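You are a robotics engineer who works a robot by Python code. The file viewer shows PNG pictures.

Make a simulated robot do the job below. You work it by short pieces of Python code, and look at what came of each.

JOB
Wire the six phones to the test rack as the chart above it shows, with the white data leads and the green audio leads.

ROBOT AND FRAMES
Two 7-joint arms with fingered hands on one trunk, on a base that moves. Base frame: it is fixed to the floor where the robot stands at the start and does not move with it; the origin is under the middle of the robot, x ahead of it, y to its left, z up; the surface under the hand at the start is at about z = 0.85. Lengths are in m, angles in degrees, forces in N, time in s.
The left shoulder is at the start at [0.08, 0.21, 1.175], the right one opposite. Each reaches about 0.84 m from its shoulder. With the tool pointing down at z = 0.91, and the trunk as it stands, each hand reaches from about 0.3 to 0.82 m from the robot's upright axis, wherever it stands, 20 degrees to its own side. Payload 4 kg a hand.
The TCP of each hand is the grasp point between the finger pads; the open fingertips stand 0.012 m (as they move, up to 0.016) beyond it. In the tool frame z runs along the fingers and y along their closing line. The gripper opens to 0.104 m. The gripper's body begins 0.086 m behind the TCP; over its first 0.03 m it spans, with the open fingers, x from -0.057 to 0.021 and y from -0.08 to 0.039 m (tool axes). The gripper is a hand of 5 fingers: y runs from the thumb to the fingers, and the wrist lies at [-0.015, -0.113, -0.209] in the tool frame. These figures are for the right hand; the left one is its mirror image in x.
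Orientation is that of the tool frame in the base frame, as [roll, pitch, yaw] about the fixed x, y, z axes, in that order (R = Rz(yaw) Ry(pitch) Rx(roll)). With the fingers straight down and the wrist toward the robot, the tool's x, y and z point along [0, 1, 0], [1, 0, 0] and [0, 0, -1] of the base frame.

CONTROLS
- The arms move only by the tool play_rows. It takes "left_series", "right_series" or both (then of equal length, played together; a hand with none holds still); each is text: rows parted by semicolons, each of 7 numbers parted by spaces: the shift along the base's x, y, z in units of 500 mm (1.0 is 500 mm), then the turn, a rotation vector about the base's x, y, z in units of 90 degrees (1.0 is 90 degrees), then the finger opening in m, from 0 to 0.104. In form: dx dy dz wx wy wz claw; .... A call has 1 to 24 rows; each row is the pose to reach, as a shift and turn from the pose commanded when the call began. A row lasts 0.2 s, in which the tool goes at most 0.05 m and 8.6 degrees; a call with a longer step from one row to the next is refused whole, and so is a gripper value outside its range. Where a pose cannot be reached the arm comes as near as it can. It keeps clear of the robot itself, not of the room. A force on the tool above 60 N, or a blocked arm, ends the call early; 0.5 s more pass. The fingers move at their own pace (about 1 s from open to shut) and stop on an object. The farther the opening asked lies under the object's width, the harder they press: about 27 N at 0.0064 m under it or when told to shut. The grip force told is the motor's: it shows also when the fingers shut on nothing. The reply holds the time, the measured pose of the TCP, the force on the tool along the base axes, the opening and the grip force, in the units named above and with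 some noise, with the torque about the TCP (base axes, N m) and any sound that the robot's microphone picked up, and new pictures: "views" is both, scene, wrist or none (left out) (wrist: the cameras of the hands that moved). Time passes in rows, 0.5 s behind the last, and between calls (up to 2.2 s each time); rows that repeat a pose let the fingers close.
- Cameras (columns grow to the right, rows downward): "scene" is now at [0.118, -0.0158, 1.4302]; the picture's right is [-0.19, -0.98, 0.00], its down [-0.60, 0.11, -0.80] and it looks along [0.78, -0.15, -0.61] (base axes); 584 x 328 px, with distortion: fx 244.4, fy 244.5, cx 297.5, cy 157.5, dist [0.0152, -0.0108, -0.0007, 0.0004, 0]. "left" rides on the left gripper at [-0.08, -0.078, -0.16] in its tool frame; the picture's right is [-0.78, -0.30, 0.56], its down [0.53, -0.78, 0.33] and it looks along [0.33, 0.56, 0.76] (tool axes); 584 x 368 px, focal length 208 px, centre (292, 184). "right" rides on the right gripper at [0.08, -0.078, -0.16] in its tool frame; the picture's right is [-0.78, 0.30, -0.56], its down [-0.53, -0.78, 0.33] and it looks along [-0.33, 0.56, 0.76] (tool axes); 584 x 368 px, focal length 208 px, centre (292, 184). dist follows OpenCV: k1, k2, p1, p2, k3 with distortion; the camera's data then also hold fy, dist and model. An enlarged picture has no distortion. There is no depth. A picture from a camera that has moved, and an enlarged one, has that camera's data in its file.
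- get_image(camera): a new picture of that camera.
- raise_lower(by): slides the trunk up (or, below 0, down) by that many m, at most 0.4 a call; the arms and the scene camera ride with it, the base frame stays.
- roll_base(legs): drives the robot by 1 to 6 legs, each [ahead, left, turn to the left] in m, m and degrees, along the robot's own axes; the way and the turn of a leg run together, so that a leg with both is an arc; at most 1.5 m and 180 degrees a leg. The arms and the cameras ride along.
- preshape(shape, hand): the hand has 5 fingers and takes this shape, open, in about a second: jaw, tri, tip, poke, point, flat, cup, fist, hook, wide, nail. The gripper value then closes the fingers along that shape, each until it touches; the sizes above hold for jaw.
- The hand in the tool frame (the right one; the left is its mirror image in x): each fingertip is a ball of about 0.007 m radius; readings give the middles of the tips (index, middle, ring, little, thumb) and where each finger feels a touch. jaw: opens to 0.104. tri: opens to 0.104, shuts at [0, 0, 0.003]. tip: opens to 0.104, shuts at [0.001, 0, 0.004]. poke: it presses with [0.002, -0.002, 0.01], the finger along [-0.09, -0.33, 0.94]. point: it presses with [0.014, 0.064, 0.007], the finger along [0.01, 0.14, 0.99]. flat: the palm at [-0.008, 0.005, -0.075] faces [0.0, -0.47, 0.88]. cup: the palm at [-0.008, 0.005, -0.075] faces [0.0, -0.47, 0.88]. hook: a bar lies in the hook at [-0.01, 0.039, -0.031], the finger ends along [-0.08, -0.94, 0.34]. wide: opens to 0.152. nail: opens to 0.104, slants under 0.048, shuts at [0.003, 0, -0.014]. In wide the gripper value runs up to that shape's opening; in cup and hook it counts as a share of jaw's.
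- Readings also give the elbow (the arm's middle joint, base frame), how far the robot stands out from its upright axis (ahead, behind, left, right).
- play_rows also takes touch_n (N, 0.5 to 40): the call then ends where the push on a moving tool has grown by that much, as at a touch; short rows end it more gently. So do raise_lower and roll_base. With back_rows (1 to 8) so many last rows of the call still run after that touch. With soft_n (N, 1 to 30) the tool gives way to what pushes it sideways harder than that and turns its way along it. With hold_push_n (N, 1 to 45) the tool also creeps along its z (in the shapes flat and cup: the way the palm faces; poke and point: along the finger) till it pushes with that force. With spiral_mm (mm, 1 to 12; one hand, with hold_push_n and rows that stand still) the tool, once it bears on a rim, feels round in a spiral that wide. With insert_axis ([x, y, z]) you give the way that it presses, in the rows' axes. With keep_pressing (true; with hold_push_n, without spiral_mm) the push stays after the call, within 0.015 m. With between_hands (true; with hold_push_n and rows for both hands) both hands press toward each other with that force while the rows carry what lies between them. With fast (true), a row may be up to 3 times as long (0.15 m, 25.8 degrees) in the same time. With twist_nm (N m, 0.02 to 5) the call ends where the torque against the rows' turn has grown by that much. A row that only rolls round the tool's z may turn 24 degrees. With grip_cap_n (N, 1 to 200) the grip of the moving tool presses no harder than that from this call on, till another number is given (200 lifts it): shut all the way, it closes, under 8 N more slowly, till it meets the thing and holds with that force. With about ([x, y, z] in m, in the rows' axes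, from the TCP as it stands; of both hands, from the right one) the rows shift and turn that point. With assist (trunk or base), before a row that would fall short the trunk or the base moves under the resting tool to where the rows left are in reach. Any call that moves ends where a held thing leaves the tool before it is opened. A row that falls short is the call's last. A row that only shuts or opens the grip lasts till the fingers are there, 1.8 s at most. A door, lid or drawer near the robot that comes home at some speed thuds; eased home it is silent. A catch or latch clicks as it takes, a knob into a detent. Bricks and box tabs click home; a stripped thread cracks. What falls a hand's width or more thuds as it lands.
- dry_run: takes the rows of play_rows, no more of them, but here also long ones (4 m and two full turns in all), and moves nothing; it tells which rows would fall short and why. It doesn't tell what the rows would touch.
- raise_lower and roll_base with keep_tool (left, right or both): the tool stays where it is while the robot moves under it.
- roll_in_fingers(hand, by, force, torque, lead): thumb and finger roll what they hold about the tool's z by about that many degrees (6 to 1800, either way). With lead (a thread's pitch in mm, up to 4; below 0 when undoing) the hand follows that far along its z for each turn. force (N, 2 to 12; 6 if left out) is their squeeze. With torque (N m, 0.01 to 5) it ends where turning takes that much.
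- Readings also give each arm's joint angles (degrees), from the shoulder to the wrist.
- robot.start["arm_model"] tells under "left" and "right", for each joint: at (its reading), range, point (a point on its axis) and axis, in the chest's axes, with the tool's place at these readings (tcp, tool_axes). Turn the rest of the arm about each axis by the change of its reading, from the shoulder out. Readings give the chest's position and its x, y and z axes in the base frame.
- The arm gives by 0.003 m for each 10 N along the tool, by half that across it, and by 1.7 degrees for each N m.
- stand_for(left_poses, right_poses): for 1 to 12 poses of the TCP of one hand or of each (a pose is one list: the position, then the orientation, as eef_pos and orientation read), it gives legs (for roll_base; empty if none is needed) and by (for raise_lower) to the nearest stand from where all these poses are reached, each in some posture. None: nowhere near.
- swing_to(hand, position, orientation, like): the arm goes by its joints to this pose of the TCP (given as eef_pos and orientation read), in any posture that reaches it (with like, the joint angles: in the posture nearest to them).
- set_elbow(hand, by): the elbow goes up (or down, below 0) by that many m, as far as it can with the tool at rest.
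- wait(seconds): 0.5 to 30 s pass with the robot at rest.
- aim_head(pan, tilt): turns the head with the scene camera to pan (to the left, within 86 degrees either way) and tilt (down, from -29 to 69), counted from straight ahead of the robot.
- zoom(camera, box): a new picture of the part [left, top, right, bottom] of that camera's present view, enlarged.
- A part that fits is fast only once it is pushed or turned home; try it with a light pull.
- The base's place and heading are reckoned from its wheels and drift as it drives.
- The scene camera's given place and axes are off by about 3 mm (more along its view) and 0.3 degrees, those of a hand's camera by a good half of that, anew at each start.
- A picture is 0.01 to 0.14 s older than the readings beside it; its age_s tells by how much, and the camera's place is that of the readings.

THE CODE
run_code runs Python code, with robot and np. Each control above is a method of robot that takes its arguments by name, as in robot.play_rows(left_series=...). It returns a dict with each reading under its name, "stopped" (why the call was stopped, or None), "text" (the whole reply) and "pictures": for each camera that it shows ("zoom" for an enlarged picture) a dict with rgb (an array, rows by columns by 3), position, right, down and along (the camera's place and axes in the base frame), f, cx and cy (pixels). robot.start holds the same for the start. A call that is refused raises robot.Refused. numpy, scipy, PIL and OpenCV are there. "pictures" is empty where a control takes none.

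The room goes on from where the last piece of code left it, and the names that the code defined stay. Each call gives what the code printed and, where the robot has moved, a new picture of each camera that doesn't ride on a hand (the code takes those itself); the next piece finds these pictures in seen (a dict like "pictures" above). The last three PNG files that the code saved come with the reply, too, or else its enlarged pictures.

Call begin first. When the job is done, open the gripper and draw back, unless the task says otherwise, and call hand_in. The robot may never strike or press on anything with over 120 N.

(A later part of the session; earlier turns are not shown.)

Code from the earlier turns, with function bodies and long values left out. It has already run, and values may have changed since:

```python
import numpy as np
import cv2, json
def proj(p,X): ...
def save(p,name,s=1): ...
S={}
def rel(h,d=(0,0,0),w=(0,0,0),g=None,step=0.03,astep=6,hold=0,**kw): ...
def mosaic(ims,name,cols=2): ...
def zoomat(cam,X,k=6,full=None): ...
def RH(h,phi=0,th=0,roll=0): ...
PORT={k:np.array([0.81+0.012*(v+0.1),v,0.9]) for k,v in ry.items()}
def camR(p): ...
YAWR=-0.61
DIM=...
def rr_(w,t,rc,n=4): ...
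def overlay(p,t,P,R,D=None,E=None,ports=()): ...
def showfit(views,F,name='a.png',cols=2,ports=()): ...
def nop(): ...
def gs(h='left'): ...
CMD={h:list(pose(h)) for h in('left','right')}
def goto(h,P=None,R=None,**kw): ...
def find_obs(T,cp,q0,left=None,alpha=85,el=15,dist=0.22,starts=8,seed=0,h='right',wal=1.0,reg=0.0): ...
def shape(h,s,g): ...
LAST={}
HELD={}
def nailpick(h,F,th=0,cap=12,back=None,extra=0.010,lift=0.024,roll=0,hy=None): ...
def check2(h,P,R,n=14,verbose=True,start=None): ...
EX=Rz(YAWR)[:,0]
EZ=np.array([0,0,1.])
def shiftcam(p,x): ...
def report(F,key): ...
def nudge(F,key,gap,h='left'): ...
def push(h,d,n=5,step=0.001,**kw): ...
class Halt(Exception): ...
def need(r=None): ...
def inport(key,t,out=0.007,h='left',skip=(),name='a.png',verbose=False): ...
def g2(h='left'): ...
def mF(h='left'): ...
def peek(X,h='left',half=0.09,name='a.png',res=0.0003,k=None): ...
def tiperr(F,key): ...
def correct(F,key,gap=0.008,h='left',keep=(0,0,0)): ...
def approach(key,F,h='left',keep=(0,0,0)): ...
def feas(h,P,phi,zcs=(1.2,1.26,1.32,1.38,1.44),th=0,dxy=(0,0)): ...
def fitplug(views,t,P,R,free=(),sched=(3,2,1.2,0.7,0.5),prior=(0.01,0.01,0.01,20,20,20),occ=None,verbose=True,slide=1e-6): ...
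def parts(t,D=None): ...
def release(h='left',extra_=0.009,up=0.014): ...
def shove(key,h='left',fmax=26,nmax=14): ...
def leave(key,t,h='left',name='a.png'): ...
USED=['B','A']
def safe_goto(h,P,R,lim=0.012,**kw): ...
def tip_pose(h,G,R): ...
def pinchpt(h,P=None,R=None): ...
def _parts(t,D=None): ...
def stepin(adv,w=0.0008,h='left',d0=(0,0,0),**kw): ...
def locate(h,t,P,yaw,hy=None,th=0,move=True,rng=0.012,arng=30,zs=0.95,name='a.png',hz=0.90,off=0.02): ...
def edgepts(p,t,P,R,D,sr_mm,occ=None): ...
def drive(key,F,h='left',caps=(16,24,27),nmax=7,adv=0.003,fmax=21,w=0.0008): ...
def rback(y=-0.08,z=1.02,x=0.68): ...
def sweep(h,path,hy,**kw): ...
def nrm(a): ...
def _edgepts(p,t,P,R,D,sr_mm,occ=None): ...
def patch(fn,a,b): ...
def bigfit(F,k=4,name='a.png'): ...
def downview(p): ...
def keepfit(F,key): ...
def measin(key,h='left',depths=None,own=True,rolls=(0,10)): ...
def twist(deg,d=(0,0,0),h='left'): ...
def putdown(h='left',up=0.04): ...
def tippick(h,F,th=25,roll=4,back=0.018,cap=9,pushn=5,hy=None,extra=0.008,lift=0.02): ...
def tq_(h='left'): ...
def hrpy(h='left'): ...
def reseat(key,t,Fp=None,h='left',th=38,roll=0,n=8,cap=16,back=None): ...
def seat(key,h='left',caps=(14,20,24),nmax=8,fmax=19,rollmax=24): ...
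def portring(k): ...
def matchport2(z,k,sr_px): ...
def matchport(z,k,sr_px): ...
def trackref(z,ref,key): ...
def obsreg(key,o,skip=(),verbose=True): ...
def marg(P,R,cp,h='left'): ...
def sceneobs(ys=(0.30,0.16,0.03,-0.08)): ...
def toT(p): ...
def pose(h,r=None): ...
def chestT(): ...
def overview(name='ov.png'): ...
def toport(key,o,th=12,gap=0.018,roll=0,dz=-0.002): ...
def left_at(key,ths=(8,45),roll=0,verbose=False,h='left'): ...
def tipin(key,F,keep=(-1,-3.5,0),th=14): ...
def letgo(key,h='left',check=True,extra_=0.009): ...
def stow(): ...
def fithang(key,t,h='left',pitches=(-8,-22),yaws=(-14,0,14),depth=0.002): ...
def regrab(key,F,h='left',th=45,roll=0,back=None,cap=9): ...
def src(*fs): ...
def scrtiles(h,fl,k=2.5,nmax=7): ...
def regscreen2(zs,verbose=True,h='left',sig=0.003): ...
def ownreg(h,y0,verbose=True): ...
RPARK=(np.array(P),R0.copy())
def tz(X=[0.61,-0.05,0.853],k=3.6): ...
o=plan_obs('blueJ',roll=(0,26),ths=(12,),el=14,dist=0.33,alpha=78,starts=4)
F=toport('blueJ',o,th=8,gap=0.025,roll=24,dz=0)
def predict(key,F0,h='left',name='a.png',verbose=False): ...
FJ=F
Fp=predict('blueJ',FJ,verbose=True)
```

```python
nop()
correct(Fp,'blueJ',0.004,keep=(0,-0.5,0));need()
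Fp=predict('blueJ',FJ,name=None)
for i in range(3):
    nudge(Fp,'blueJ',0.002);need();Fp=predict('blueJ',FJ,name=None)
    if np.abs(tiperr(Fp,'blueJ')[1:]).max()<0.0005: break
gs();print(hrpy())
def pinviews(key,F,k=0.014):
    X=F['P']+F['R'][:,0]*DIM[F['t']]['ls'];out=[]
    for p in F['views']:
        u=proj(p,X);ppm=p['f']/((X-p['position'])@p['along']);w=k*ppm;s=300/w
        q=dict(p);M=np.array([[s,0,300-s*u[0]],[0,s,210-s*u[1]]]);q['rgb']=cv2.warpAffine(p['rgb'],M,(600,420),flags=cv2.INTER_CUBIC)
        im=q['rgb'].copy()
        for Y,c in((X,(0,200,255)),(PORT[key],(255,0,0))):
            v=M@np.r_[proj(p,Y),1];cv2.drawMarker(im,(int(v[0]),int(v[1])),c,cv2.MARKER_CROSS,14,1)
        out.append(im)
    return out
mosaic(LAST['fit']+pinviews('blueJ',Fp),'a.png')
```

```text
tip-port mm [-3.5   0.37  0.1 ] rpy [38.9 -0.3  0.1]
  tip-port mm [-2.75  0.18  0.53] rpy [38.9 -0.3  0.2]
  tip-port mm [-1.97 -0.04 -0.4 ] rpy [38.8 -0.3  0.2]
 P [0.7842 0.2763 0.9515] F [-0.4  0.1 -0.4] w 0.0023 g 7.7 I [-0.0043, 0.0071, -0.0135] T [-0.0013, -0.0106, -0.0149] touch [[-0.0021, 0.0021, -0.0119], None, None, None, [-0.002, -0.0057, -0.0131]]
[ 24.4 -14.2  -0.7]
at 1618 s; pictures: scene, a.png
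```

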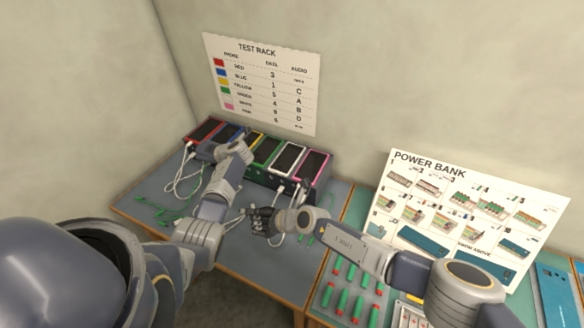

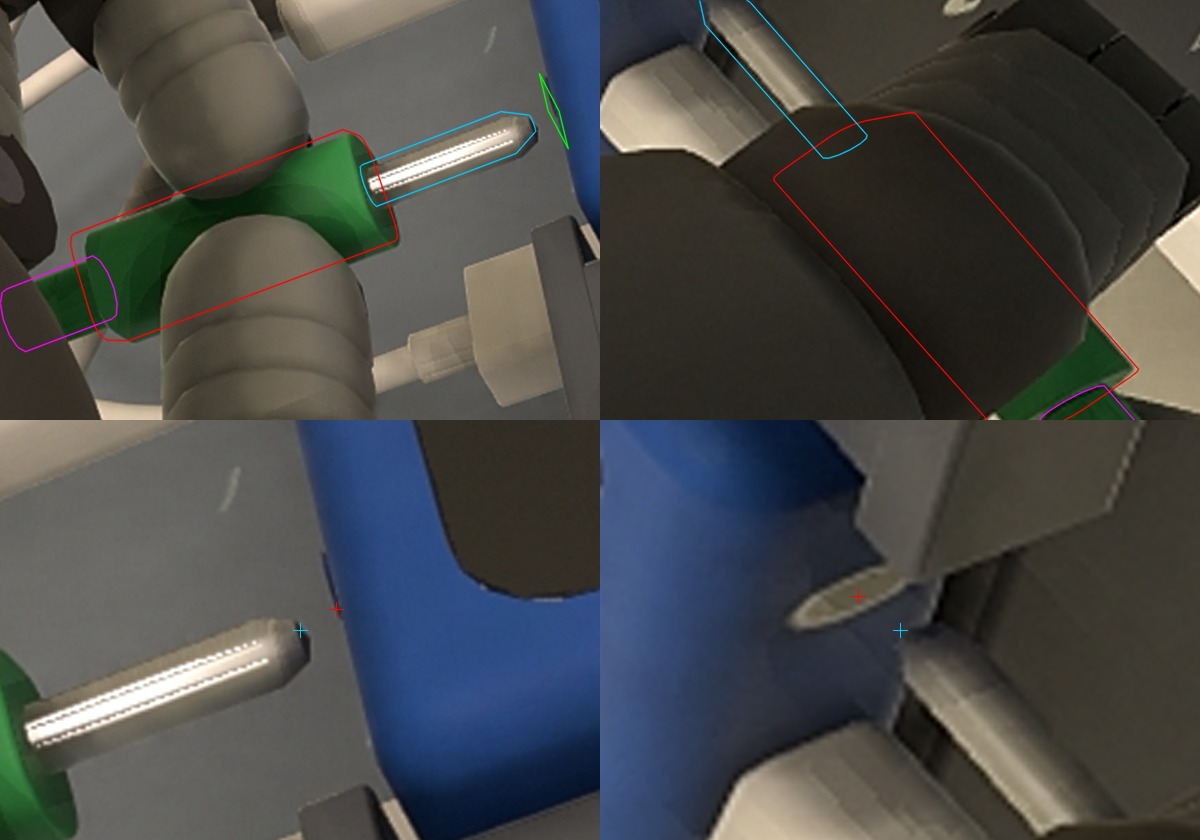

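```python
nop()
rel('left',(0.0008,0.0002,0.0009),hold=1)
Fp=predict('blueJ',FJ,name=None);ims=pinviews('blueJ',Fp)
r=push('left',0.009,n=3);g2()
Fp=predict('blueJ',FJ,name=None)
mosaic(ims+LAST['fit'],'a.png')
```

```text
tip-port mm [-0.73 -0.17  1.18] rpy [38.9 -0.3  0.1]
push stopped in row 9 (left hand): the force on the tool changed  [] P [0.7929 0.2752 0.9538] F [-1.8  0.1  1.3] w 0.0019 g 7.9 I [-0.0043, 0.0071, -0.0135] T [-0.0013, -0.0106, -0.0149] touch [[-0.0017, 0.0018, -0.0108], None, None, None, [-0.0017, -0.0066, -0.0112]]
 P [0.7929 0.2752 0.9538] F [-1.8  0.1  1.3] T [ 0.    0.02 -0.02] w 0.0019 g 7.9 tI [-0.0017, 0.0018, -0.0108] tT [-0.0017, -0.0066, -0.0112] 
  tip-port mm [ 5.88 -0.02  0.42] rpy [38.9 -0.4  0.1]
at 1621 s; pictures: scene, a.png
```

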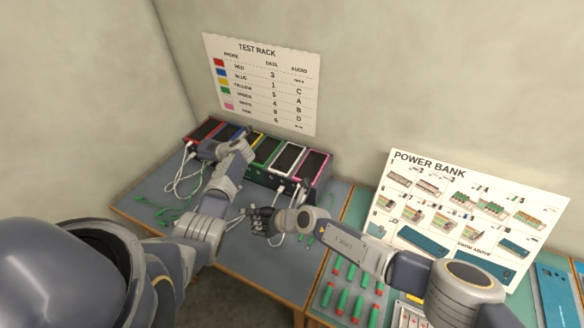

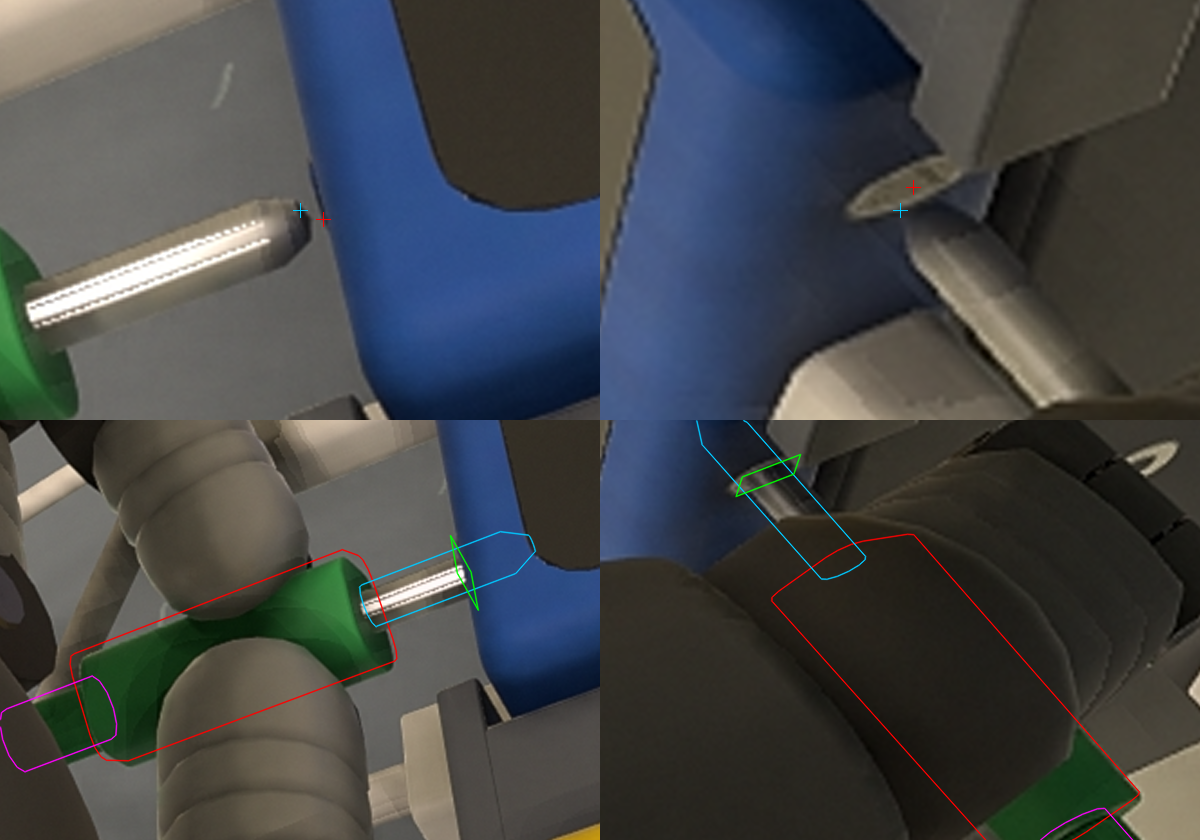

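```python
nop()
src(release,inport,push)
r=stepin(0.002,w=0.0004);g2()
Fp=predict('blueJ',FJ,name=None)
mosaic(LAST['fit'],'a.png')
```

```text
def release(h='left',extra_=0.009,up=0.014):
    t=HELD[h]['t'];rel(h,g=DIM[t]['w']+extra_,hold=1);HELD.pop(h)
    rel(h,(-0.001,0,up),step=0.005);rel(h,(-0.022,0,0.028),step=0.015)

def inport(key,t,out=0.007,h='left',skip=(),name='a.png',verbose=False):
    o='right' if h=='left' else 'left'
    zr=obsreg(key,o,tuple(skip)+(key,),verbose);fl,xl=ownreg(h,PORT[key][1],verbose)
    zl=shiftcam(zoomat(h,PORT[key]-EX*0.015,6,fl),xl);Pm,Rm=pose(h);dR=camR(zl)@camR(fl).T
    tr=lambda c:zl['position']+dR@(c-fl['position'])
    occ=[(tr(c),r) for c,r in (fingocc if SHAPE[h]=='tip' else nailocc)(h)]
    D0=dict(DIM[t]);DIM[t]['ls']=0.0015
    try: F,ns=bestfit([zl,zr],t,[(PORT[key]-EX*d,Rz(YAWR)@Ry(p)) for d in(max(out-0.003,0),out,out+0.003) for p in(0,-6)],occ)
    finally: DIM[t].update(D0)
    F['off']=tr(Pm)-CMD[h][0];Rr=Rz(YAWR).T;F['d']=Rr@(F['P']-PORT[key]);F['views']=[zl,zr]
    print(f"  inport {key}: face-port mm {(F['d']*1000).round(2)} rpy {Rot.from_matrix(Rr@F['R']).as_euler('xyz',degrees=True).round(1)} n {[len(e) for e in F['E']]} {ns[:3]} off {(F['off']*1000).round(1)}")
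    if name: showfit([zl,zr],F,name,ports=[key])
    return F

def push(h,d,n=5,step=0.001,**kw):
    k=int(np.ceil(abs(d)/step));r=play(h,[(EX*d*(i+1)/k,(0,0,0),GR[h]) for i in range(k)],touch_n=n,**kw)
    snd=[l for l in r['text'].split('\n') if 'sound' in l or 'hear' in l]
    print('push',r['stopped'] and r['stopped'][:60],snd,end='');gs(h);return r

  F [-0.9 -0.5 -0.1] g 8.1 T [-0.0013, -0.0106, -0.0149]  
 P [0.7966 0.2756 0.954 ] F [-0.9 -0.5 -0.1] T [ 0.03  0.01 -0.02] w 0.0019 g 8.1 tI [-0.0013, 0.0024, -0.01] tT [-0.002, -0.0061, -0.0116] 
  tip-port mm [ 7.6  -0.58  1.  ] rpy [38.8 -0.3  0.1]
at 1623 s; pictures: scene, a.png
```

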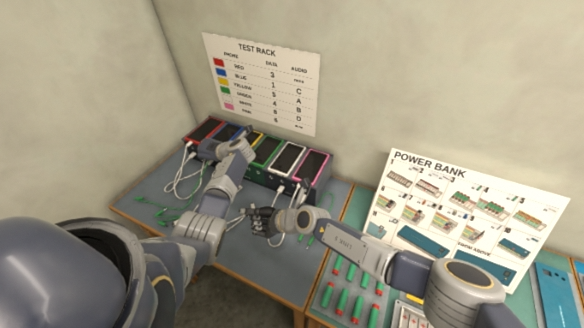

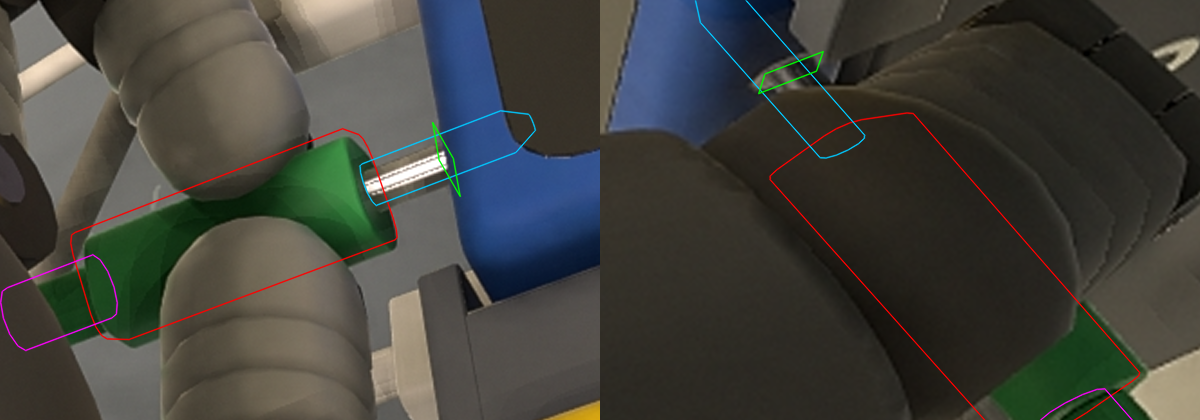

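```python
nop()
r=stepin(0.002,w=0.0004,d0=(0,0.0002,-0.0004));g2()
Fp=predict('blueJ',FJ,name=None);ims=list(LAST['fit'])
def release2(h='left',extra_=0.007,up=0.014):
    t=HELD[h]['t'];rel(h,g=DIM[t]['w']+extra_,hold=1);HELD.pop(h);u=-CMD[h][1][:,2]*0.6+EZ*0.4;u/=np.linalg.norm(u)
    print('  rel',mF(h).round(1),S[h+'_touch'])
    rel(h,u*up-EX*0.001,step=0.005);rel(h,(-0.02,-0.005,0.026),step=0.015)
release2();gs()
Fi=inport('blueJ','J',0.005,name=None)
mosaic(ims+[overlay(p,'J',Fi['P'],Fi['R'],Fi['D'],e) for p,e in zip(Fi['views'],Fi['E'])],'a.png')
```

```text
F [-2.2 -1.3 -0.5] g 7.9 T [-0.0013, -0.0106, -0.0149]  
 P [0.7956 0.2776 0.9532] F [-2.2 -1.3 -0.5] T [ 0.02 -0.02  0.  ] w 0.0024 g 7.9 tI [-0.0023, 0.0019, -0.0097] tT [-0.0031, -0.0076, -0.0113] 
  tip-port mm [8.08 0.15 0.44] rpy [38.8 -0.3  0.2]
Traceback (most recent call last):
  File "code307", line 8, in <module>
    release2();gs()
    ~~~~~~~~^^
  File "code307", line 6, in release2
    print('  rel',mF(h).round(1),S[h+'_touch'])
                                 ~^^^^^^^^^^^^
KeyError: 'left_touch'
at 1626 s; pictures: scene
```

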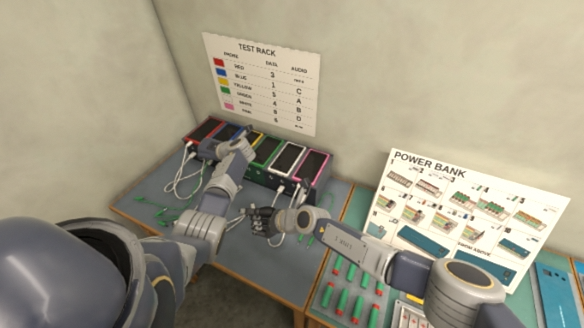

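```python
nop();gs()
def release2(h='left',extra_=0.007,up=0.014):
    if h in HELD: t=HELD[h]['t'];rel(h,g=DIM[t]['w']+extra_,hold=1);HELD.pop(h)
    u=-CMD[h][1][:,2]*0.6+EZ*0.4;u/=np.linalg.norm(u)
    print('  rel',mF(h).round(1),S.get(h+'_touch'))
    rel(h,u*up-EX*0.001,step=0.005);rel(h,(-0.02,-0.005,0.026),step=0.015)
release2();gs()
Fi=inport('blueJ','J',0.005,name=None)
mosaic(ims+[overlay(p,'J',Fi['P'],Fi['R'],Fi['D'],e) for p,e in zip(Fi['views'],Fi['E'])],'a.png')
```

```text
P [0.796  0.277  0.9529] F [-0.8 -0.1  0.1] w 0.0161 g 0.1 I [-0.003, 0.0147, -0.0131] T [-0.003, -0.0161, -0.0149] touch [None, None, None, None, None]
  rel [-0.8 -0.1  0.1] None
 P [0.7751 0.2681 0.9923] F [0.  0.3 0.4] w 0.0161 g 0.0 I [-0.003, 0.0147, -0.0131] T [-0.003, -0.0161, -0.0149] touch [None, None, None, None, None]
  inport blueJ: face-port mm [-6.11  1.14 -0.55] rpy [-0.5 -1.6 -1.2] n [41, 86] [112, 111, 111] off [ 1.  -1.9 -2.9]
at 1629 s; pictures: scene, a.png
```

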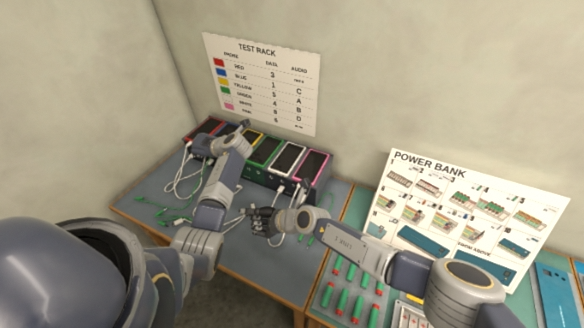

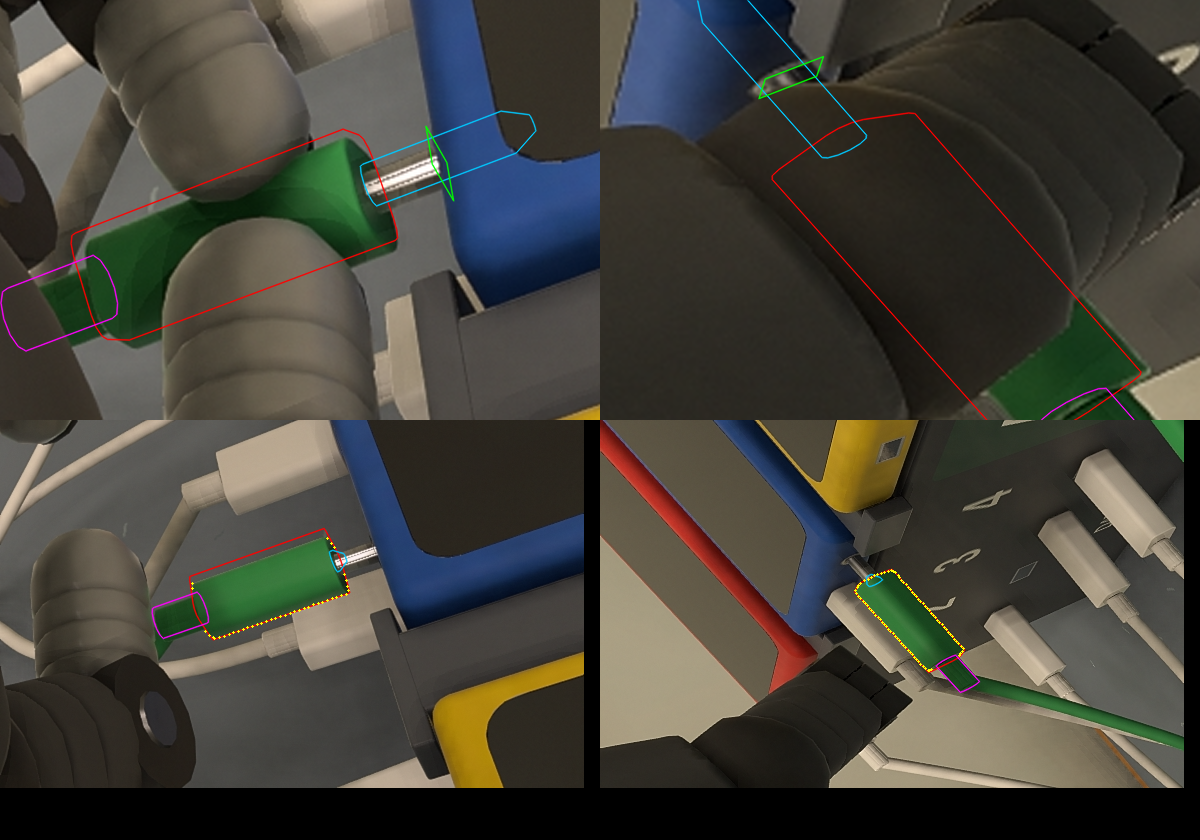

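```python
nop()
def behindJ(key,out,h='left',th=45,roll=8,dz=-0.001,g=0.014):
    t='J';rel(h,g=g,grip_cap_n=4);shape(h,'tip',g)
    R=RH(h,YAWR,th,roll);L=DIM[t]['L'];bk=0.006
    G=PORT[key]-EX*(out+L+bk+0.006)+[0,0.001,0.022]
    W,_=check2(h,tip_pose(h,G,R),R,verbose=False)
    if W[0]>0.002 or W[3]<0.01: print(W);raise Halt('behind')
    goto(h,tip_pose(h,G,R),R,step=0.02,hold=1);need()
    Fp=inport(key,t,out,name=None);LAST['ip']=[overlay(p,t,Fp['P'],Fp['R'],Fp['D'],e) for p,e in zip(Fp['views'],Fp['E'])]
    if Fp['score']<30 or np.abs(Fp['d'][1:]).max()>0.003 or np.abs(Fp['off']).max()>0.007: mosaic(LAST['ip'],'a.png');raise Halt('inport fit')
    G=Fp['P']-Fp['R'][:,0]*(L+bk);G[1]=0.5*(G[1]+PORT[key][1]);G=G-Fp['off']+[0,0,dz]
    goto(h,tip_pose(h,G+[-0.002,-0.001,0.008],R),R,step=0.008);goto(h,tip_pose(h,G,R),R,step=0.004);need()
    rel(h,g=0,hold=2,grip_cap_n=12);g2(h)
    return Fp
Fi=behindJ('blueJ',0.006)
mosaic(LAST['ip']+[zoomat('left',PORT['blueJ']-EX*0.03,3.5)['rgb'],zoomat('right',PORT['blueJ']-EX*0.03,6)['rgb']],'a.png')
```

```text
inport blueJ: face-port mm [-6.51 -0.49 -0.01] rpy [-0.2 -1.3 -0.5] n [40, 85] [106, 105, 94] off [-0.6 -2.  -1.7]
 P [0.7703 0.2714 0.9641] F [-1.4  0.1  0.7] T [-0.01  0.05  0.  ] w 0.0002 g 12.3 tI None tT None
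at 1638 s; pictures: scene, a.png
```

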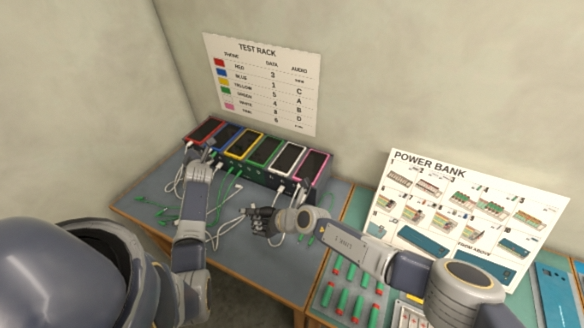

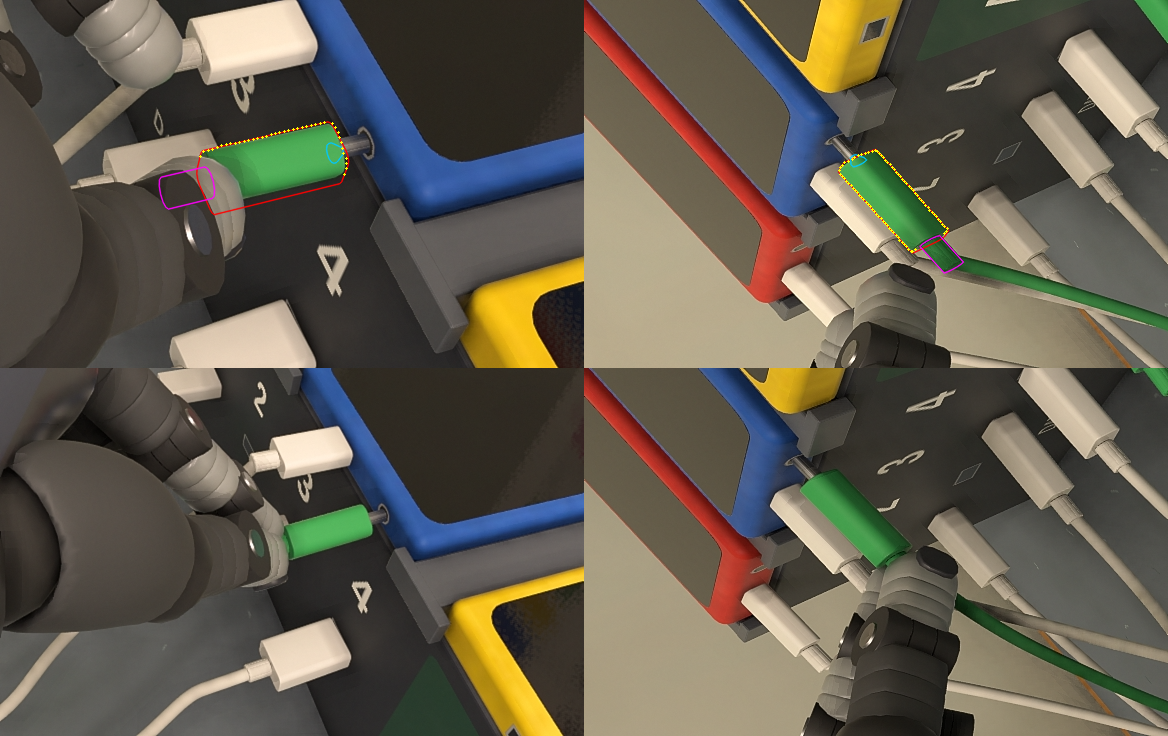

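```python
nop()
sn=shove('blueJ',fmax=20);g2();print(sn)
mosaic([zoomat('left',PORT['blueJ']-EX*0.02,3.5)['rgb'],zoomat('right',PORT['blueJ']-EX*0.02,6)['rgb']],'a.png')
```

```text
F [-6.4  0.   1.8]  
   F [-9.8  0.3  2.3]  
   F [-12.5   0.7   1.8]  
   F [-14.2   0.2   2.3]  
   F [-16.5   1.    2.5]  
   F [-17.7   1.1   3. ]  
   >> ['heard: snap']
   F [-13.5   0.8   2.6] snap 
 P [0.7786 0.2735 0.9645] F [-13.5   0.8   2.6] T [-0.03  0.03  0.02] w 0.0002 g 11.8 tI [-0.0025, -0.0005, 0.006] tT None ['snap']
True
at 1647 s; pictures: scene, a.png
```

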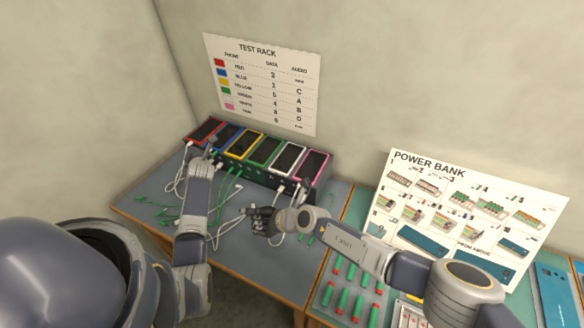

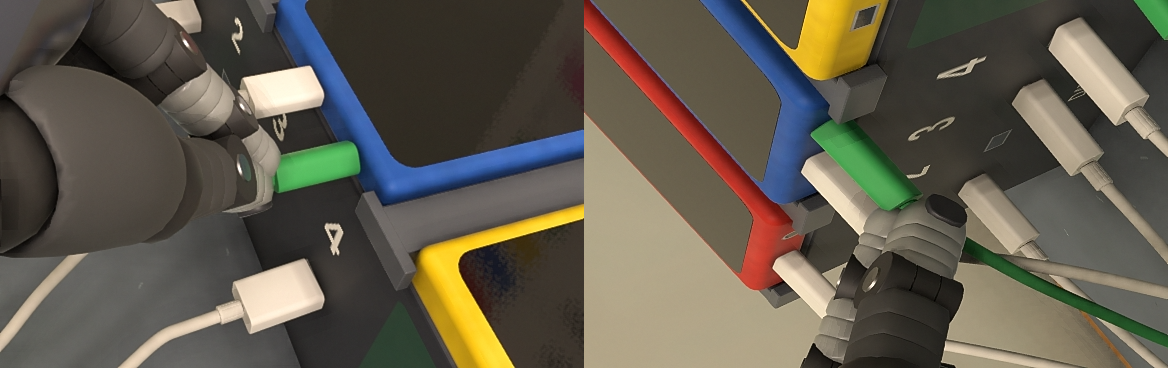

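```python
nop()
Fi=leave('blueJ','J');USED.append('blueJ')
Fc=inport('blueC','C',0.0005,name=None)
rel('left',(-0.04,0,0.03))
safe_goto('right',CMD['right'][0]+[-0.02,-0.1,0.05],CMD['right'][1]);safe_goto('right',[0.56,-0.40,1.08],RPARK[1])
stow();overview()
```

```text
reg [-1.5 -2.6 -2.2 -1.5  1.1 -0.3] blueJ:0.30 blueJ:0.32
  inport blueJ: face-port mm [ 0.72  1.07 -0.35] rpy [-2.1 -1.   0.3] n [56, 81] [95, 92, 92] off [-1.7 -2.8 -2.5]
reg [ 2.8 -1.4  1.1 -1.2  0.2  0.9] 2:0.03 C:0.03 D:0.02 yellowC:0.05 yellowJ:0.02 greenC:0.07 greenJ:0.10
reg [ 1.2 -3.8 -2.3 -4.2  0.   1.8] yellowC:0.09 yellowJ:0.03 redJ:0.06
  inport blueC: face-port mm [-0.29 -1.33  1.68] rpy [-13.8  -1.1   1.8] n [67, 69] [85, 84, 84] off [ 1.  -4.4 -2.7]
at 1663 s; pictures: scene, a.png, ov.png
```

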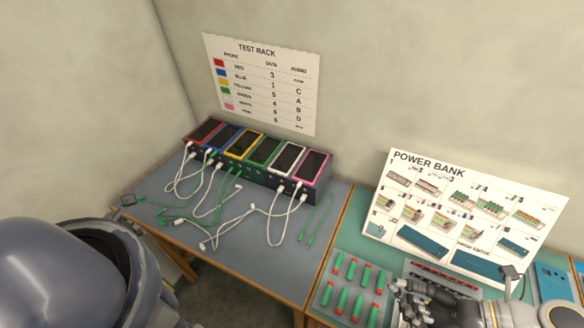

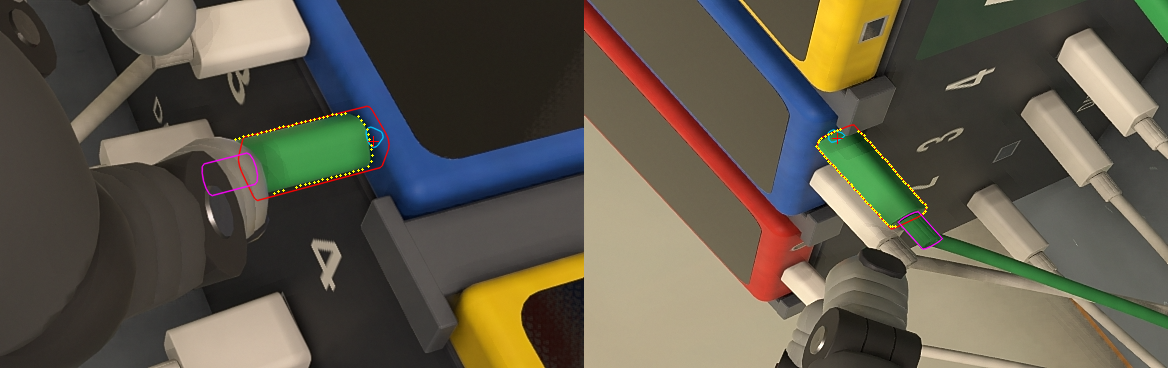

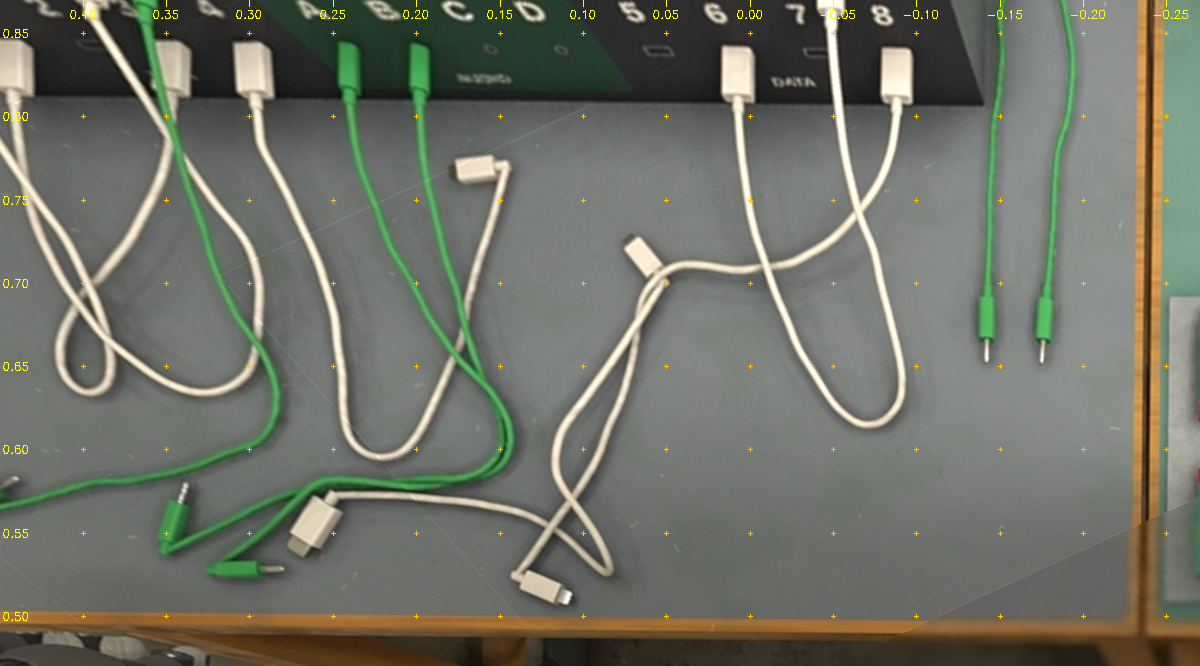

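```python
nop()
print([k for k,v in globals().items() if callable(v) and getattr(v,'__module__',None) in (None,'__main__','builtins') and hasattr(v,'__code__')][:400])
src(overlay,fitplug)
print(DIM)
```

```text
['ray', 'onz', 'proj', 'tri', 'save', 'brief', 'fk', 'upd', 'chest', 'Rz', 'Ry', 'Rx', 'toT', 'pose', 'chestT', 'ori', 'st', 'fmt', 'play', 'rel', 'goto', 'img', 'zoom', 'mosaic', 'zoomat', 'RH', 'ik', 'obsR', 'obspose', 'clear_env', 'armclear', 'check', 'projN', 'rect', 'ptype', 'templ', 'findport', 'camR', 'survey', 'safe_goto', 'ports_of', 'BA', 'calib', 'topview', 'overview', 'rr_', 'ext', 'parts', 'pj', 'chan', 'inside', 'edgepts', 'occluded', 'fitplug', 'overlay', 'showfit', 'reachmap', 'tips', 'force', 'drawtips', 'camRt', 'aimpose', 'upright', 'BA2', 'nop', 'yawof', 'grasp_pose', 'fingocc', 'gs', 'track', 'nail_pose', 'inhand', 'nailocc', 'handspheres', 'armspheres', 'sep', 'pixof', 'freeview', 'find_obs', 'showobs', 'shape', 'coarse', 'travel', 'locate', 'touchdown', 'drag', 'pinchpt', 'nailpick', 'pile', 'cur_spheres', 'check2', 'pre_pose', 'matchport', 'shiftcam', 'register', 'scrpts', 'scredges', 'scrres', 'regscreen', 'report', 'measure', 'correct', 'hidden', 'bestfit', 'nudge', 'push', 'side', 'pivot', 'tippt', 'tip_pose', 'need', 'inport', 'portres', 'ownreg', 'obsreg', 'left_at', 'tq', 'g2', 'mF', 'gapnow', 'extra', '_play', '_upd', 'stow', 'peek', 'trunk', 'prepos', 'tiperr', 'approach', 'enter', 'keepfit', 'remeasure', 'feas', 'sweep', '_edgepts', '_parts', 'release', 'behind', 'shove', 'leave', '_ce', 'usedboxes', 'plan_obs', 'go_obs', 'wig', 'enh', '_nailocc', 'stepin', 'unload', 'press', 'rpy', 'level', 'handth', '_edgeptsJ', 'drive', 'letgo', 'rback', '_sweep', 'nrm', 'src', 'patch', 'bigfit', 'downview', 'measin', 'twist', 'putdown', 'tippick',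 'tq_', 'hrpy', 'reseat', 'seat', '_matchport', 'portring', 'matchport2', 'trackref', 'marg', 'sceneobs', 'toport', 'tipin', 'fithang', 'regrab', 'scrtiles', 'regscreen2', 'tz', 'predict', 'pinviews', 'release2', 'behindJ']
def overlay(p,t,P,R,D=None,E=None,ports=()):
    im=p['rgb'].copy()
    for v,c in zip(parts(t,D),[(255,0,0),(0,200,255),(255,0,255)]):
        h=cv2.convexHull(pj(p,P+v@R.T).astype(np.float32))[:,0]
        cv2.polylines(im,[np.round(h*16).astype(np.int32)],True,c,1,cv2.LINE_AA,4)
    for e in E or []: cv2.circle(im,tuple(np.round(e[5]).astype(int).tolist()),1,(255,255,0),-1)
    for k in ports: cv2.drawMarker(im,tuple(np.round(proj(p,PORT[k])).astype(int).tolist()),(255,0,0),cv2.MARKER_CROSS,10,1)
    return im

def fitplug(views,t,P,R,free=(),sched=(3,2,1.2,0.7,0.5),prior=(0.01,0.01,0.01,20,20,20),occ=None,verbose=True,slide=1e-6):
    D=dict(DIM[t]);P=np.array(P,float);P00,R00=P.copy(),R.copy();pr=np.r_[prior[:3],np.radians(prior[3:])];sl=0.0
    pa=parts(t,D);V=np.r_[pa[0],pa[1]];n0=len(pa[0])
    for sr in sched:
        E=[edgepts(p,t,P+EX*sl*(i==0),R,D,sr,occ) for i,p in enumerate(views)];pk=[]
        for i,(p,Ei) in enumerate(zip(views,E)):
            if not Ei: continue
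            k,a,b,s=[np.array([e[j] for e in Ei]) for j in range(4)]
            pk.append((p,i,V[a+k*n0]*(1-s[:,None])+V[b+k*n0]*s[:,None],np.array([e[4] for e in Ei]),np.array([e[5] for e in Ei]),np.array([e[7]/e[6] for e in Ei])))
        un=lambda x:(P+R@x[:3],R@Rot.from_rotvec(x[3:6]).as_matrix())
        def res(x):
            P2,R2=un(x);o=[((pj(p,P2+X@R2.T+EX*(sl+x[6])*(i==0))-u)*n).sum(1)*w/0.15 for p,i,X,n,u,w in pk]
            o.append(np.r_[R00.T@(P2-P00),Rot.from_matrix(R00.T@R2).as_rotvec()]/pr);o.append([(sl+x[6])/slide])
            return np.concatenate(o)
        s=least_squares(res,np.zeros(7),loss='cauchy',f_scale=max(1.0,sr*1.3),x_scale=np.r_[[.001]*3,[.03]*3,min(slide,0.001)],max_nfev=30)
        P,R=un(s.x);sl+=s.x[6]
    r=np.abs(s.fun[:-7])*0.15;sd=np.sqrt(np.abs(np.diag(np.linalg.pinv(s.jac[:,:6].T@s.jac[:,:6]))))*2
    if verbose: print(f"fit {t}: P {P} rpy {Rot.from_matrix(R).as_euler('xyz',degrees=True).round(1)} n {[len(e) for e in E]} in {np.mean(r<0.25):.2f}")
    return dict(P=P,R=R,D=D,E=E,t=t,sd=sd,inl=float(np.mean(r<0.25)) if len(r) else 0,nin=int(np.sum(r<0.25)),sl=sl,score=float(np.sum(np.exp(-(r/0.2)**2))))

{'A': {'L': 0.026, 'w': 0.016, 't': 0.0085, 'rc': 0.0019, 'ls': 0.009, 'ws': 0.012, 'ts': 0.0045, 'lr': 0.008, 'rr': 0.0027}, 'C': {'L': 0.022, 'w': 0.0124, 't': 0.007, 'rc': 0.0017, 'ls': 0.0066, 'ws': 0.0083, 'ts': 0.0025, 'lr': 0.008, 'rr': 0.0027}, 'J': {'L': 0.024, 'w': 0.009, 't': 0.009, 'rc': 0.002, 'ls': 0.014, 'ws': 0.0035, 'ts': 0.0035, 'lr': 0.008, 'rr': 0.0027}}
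at 1663 s; pictures: none, as the robot has not moved
```

```python
nop()
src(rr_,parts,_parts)
DIM['J']['rc']=0.0044
print(len(parts('J',DIM['J'])[0]))
shape('left','nail',0.022)
F=locate('left','C',[0.513,0.114],-113,hy=-113,zs=0.95)
im=peek([0.55,0.11],name='b.png',half=0.06)
```

```text
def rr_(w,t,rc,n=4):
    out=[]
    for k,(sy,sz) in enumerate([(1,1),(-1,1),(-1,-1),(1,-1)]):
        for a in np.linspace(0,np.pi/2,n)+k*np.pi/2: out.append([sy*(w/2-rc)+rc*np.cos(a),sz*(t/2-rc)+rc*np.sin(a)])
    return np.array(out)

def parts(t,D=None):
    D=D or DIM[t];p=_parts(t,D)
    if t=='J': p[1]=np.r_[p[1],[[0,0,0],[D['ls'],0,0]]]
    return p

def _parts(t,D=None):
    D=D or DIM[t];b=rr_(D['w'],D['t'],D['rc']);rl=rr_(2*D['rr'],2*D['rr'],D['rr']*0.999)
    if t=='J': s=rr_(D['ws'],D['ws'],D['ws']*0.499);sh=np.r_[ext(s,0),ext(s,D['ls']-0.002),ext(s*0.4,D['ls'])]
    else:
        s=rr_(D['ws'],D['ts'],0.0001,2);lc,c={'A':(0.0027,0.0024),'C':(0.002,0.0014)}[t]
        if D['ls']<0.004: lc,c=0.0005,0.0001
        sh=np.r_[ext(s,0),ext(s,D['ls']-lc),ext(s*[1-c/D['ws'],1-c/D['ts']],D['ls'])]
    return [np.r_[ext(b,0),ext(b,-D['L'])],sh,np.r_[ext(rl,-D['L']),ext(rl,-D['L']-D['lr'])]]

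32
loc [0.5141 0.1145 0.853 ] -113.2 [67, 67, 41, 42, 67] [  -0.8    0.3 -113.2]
at 1671 s; pictures: scene, a.png, b.png
```

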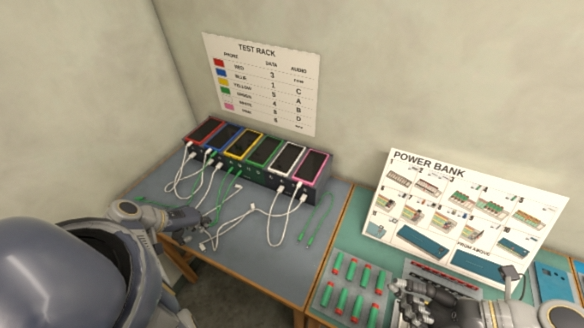

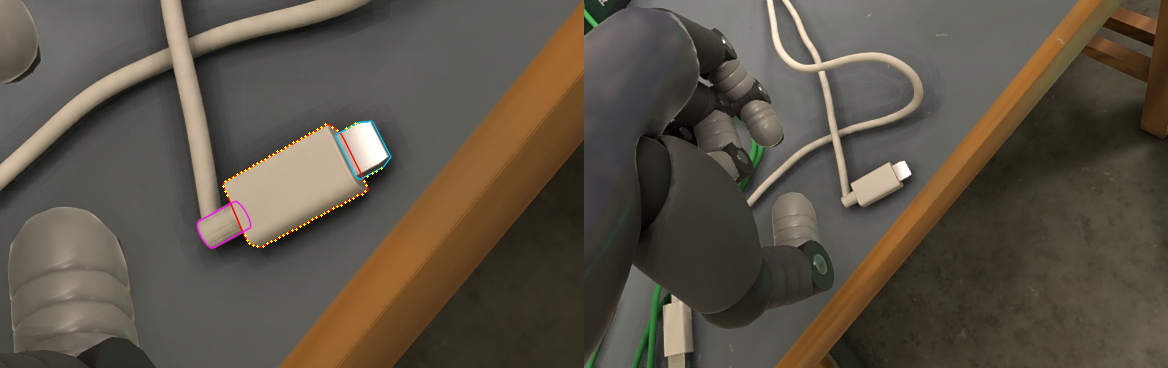

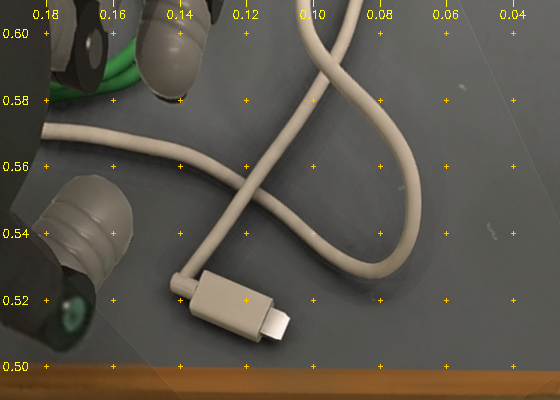

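```python
nop()
ok=nailpick('left',F,cap=8,back=0.012,hy=-121,extra=0.008)
ims=list(LAST['pk'])
if ok:
    for P,hy in(([0.55,0.13,0.92],-110),([0.59,0.13,0.99],-90),([0.60,0.08,1.05],-70)):
        safe_goto('left',P,RH('left',hy,10),step=0.015,hold=1);ims.append(tz([0.64,0.08,0.87],3.2));print(mF('left').round(1))
mosaic(ims,'a.png')
```

```text
P [0.5204 0.1249 0.8436] F [ 0.5 -0.   0.9] w 0.0201 g 0.0 I [-0.0032, 0.0164, -0.0142] T [-0.0029, -0.0173, -0.0154] touch [None, None, None, None, None]
 P [0.5206 0.1251 0.8435] F [ 0.9 -0.8  2.9] w 0.0089 g 5.1 I [-0.0042, 0.0104, -0.0144] T [-0.0018, -0.0132, -0.0155] touch [[-0.0021, 0.0052, -0.0109], None, None, None, [-0.0024, -0.0065, -0.0107]]
 P [0.5194 0.1259 0.866 ] F [-0.5  0.3 -0.4] w 0.0082 g 5.0 I [-0.0042, 0.0104, -0.0144] T [-0.0025, -0.0128, -0.0154] touch [[-0.0005, 0.0041, -0.0106], None, None, None, [-0.0014, -0.0077, -0.0099]]
 P [0.5217 0.1263 0.8658] F [-0.1 -0.1 -0. ] w 0.0063 g 7.7 I [-0.0035, 0.0089, -0.014] T [-0.0025, -0.0128, -0.0154] touch [[-0.0009, 0.0034, -0.0095], None, None, None, [0.0005, -0.0061, -0.0086]]
[-0.   0.4 -0.2]
[0.3 0.4 0.7]
[-0.9 -0.3 -0.5]
at 1685 s; pictures: scene, a.png
```

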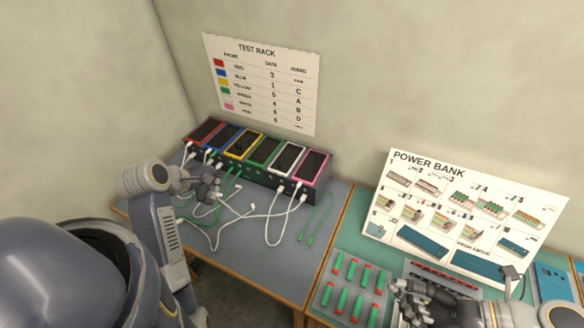

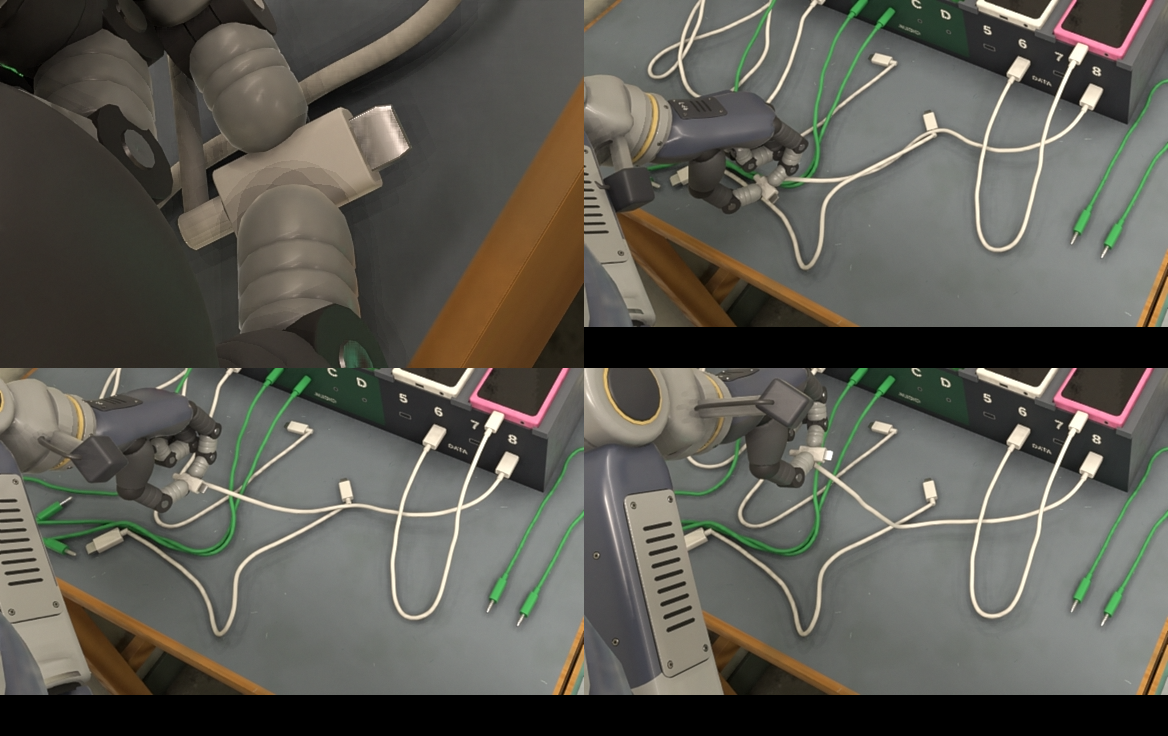

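```python
nop();ims=[]
for P,hy in(([0.54,0.03,0.95],-80),([0.515,-0.05,0.89],-90),([0.525,-0.13,0.87],-90),([0.54,-0.17,0.865],-85)):
    safe_goto('left',P,RH('left',hy,0),step=0.015,hold=1,lim=-0.02);ims.append(tz([0.62,-0.05,0.86],3.2))
gs();mosaic(ims,'a.png');save(zoomat('left',pinchpt('left'),3)['rgb'],'b.png')
```

```text
P [ 0.54   -0.1688  0.8638] F [ 0.8 -0.2  0.1] w 0.0059 g 8.0 I [-0.0035, 0.0089, -0.014] T [-0.0024, -0.0124, -0.0145] touch [[-0.0009, 0.004, -0.0099], None, None, None, [-0.001, -0.0072, -0.0087]]
at 1692 s; pictures: scene, a.png, b.png
```

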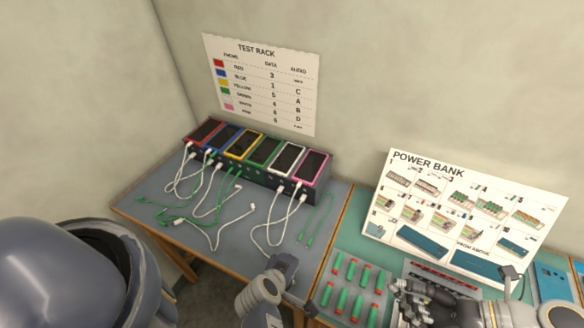

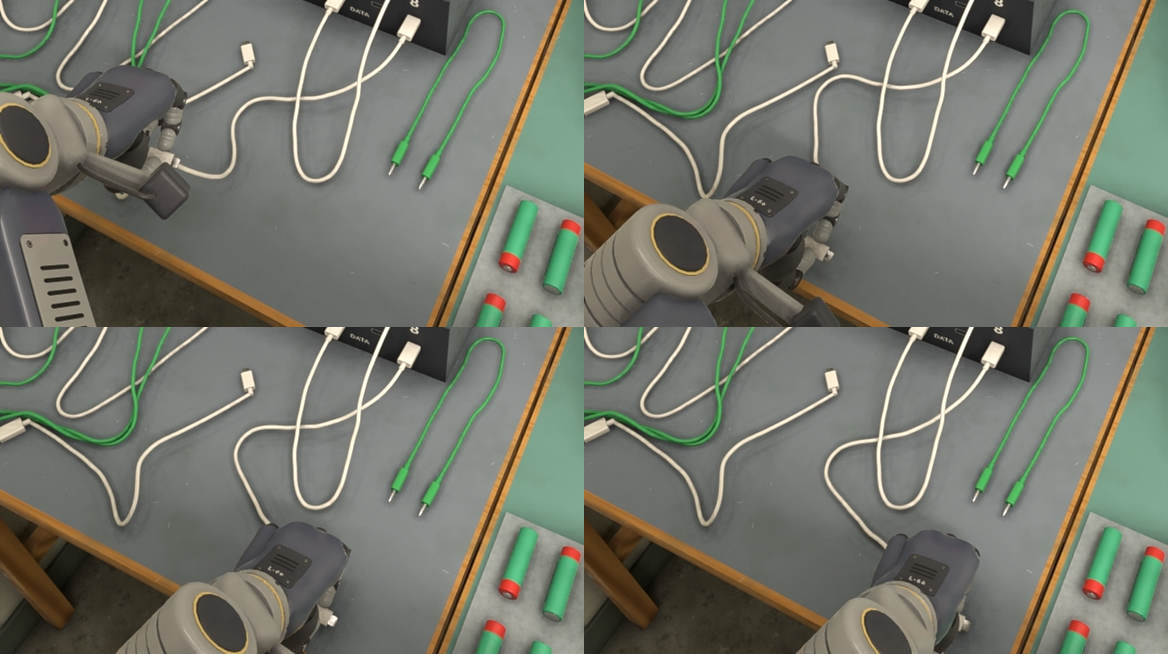

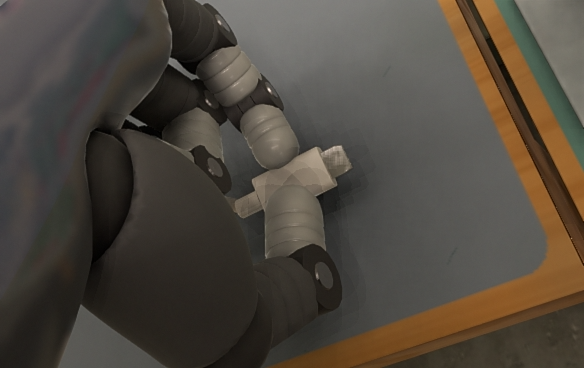

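```python
nop()
putdown()
feas('left',[0.565,0.253,0.86],-205,zcs=(1.3,1.36,1.42,1.48))
feas('left',[0.60,0.08,0.86],-205,zcs=(1.3,1.36,1.42,1.48))
F=locate('left','A',[0.543,0.268],150,hy=-30,zs=0.95,off=0.0)
im=peek([0.56,0.25],name='b.png',half=0.06)
overview()
```

```text
down z 0.8462
left [0.565, 0.253, 0.86] -205 1.3: - | 1.36: - | 1.42: - | 1.48: -
left [0.6, 0.08, 0.86] -205 1.3: m12 c0.065 | 1.36: m14 c0.065 | 1.42: m13 c0.065 | 1.48: -
loc [0.5459 0.2689 0.8522] 149.5 [87, 88, 67, 41, 68] [  0.5   0.1 149.5]
at 1704 s; pictures: scene, a.png, b.png, ov.png
```

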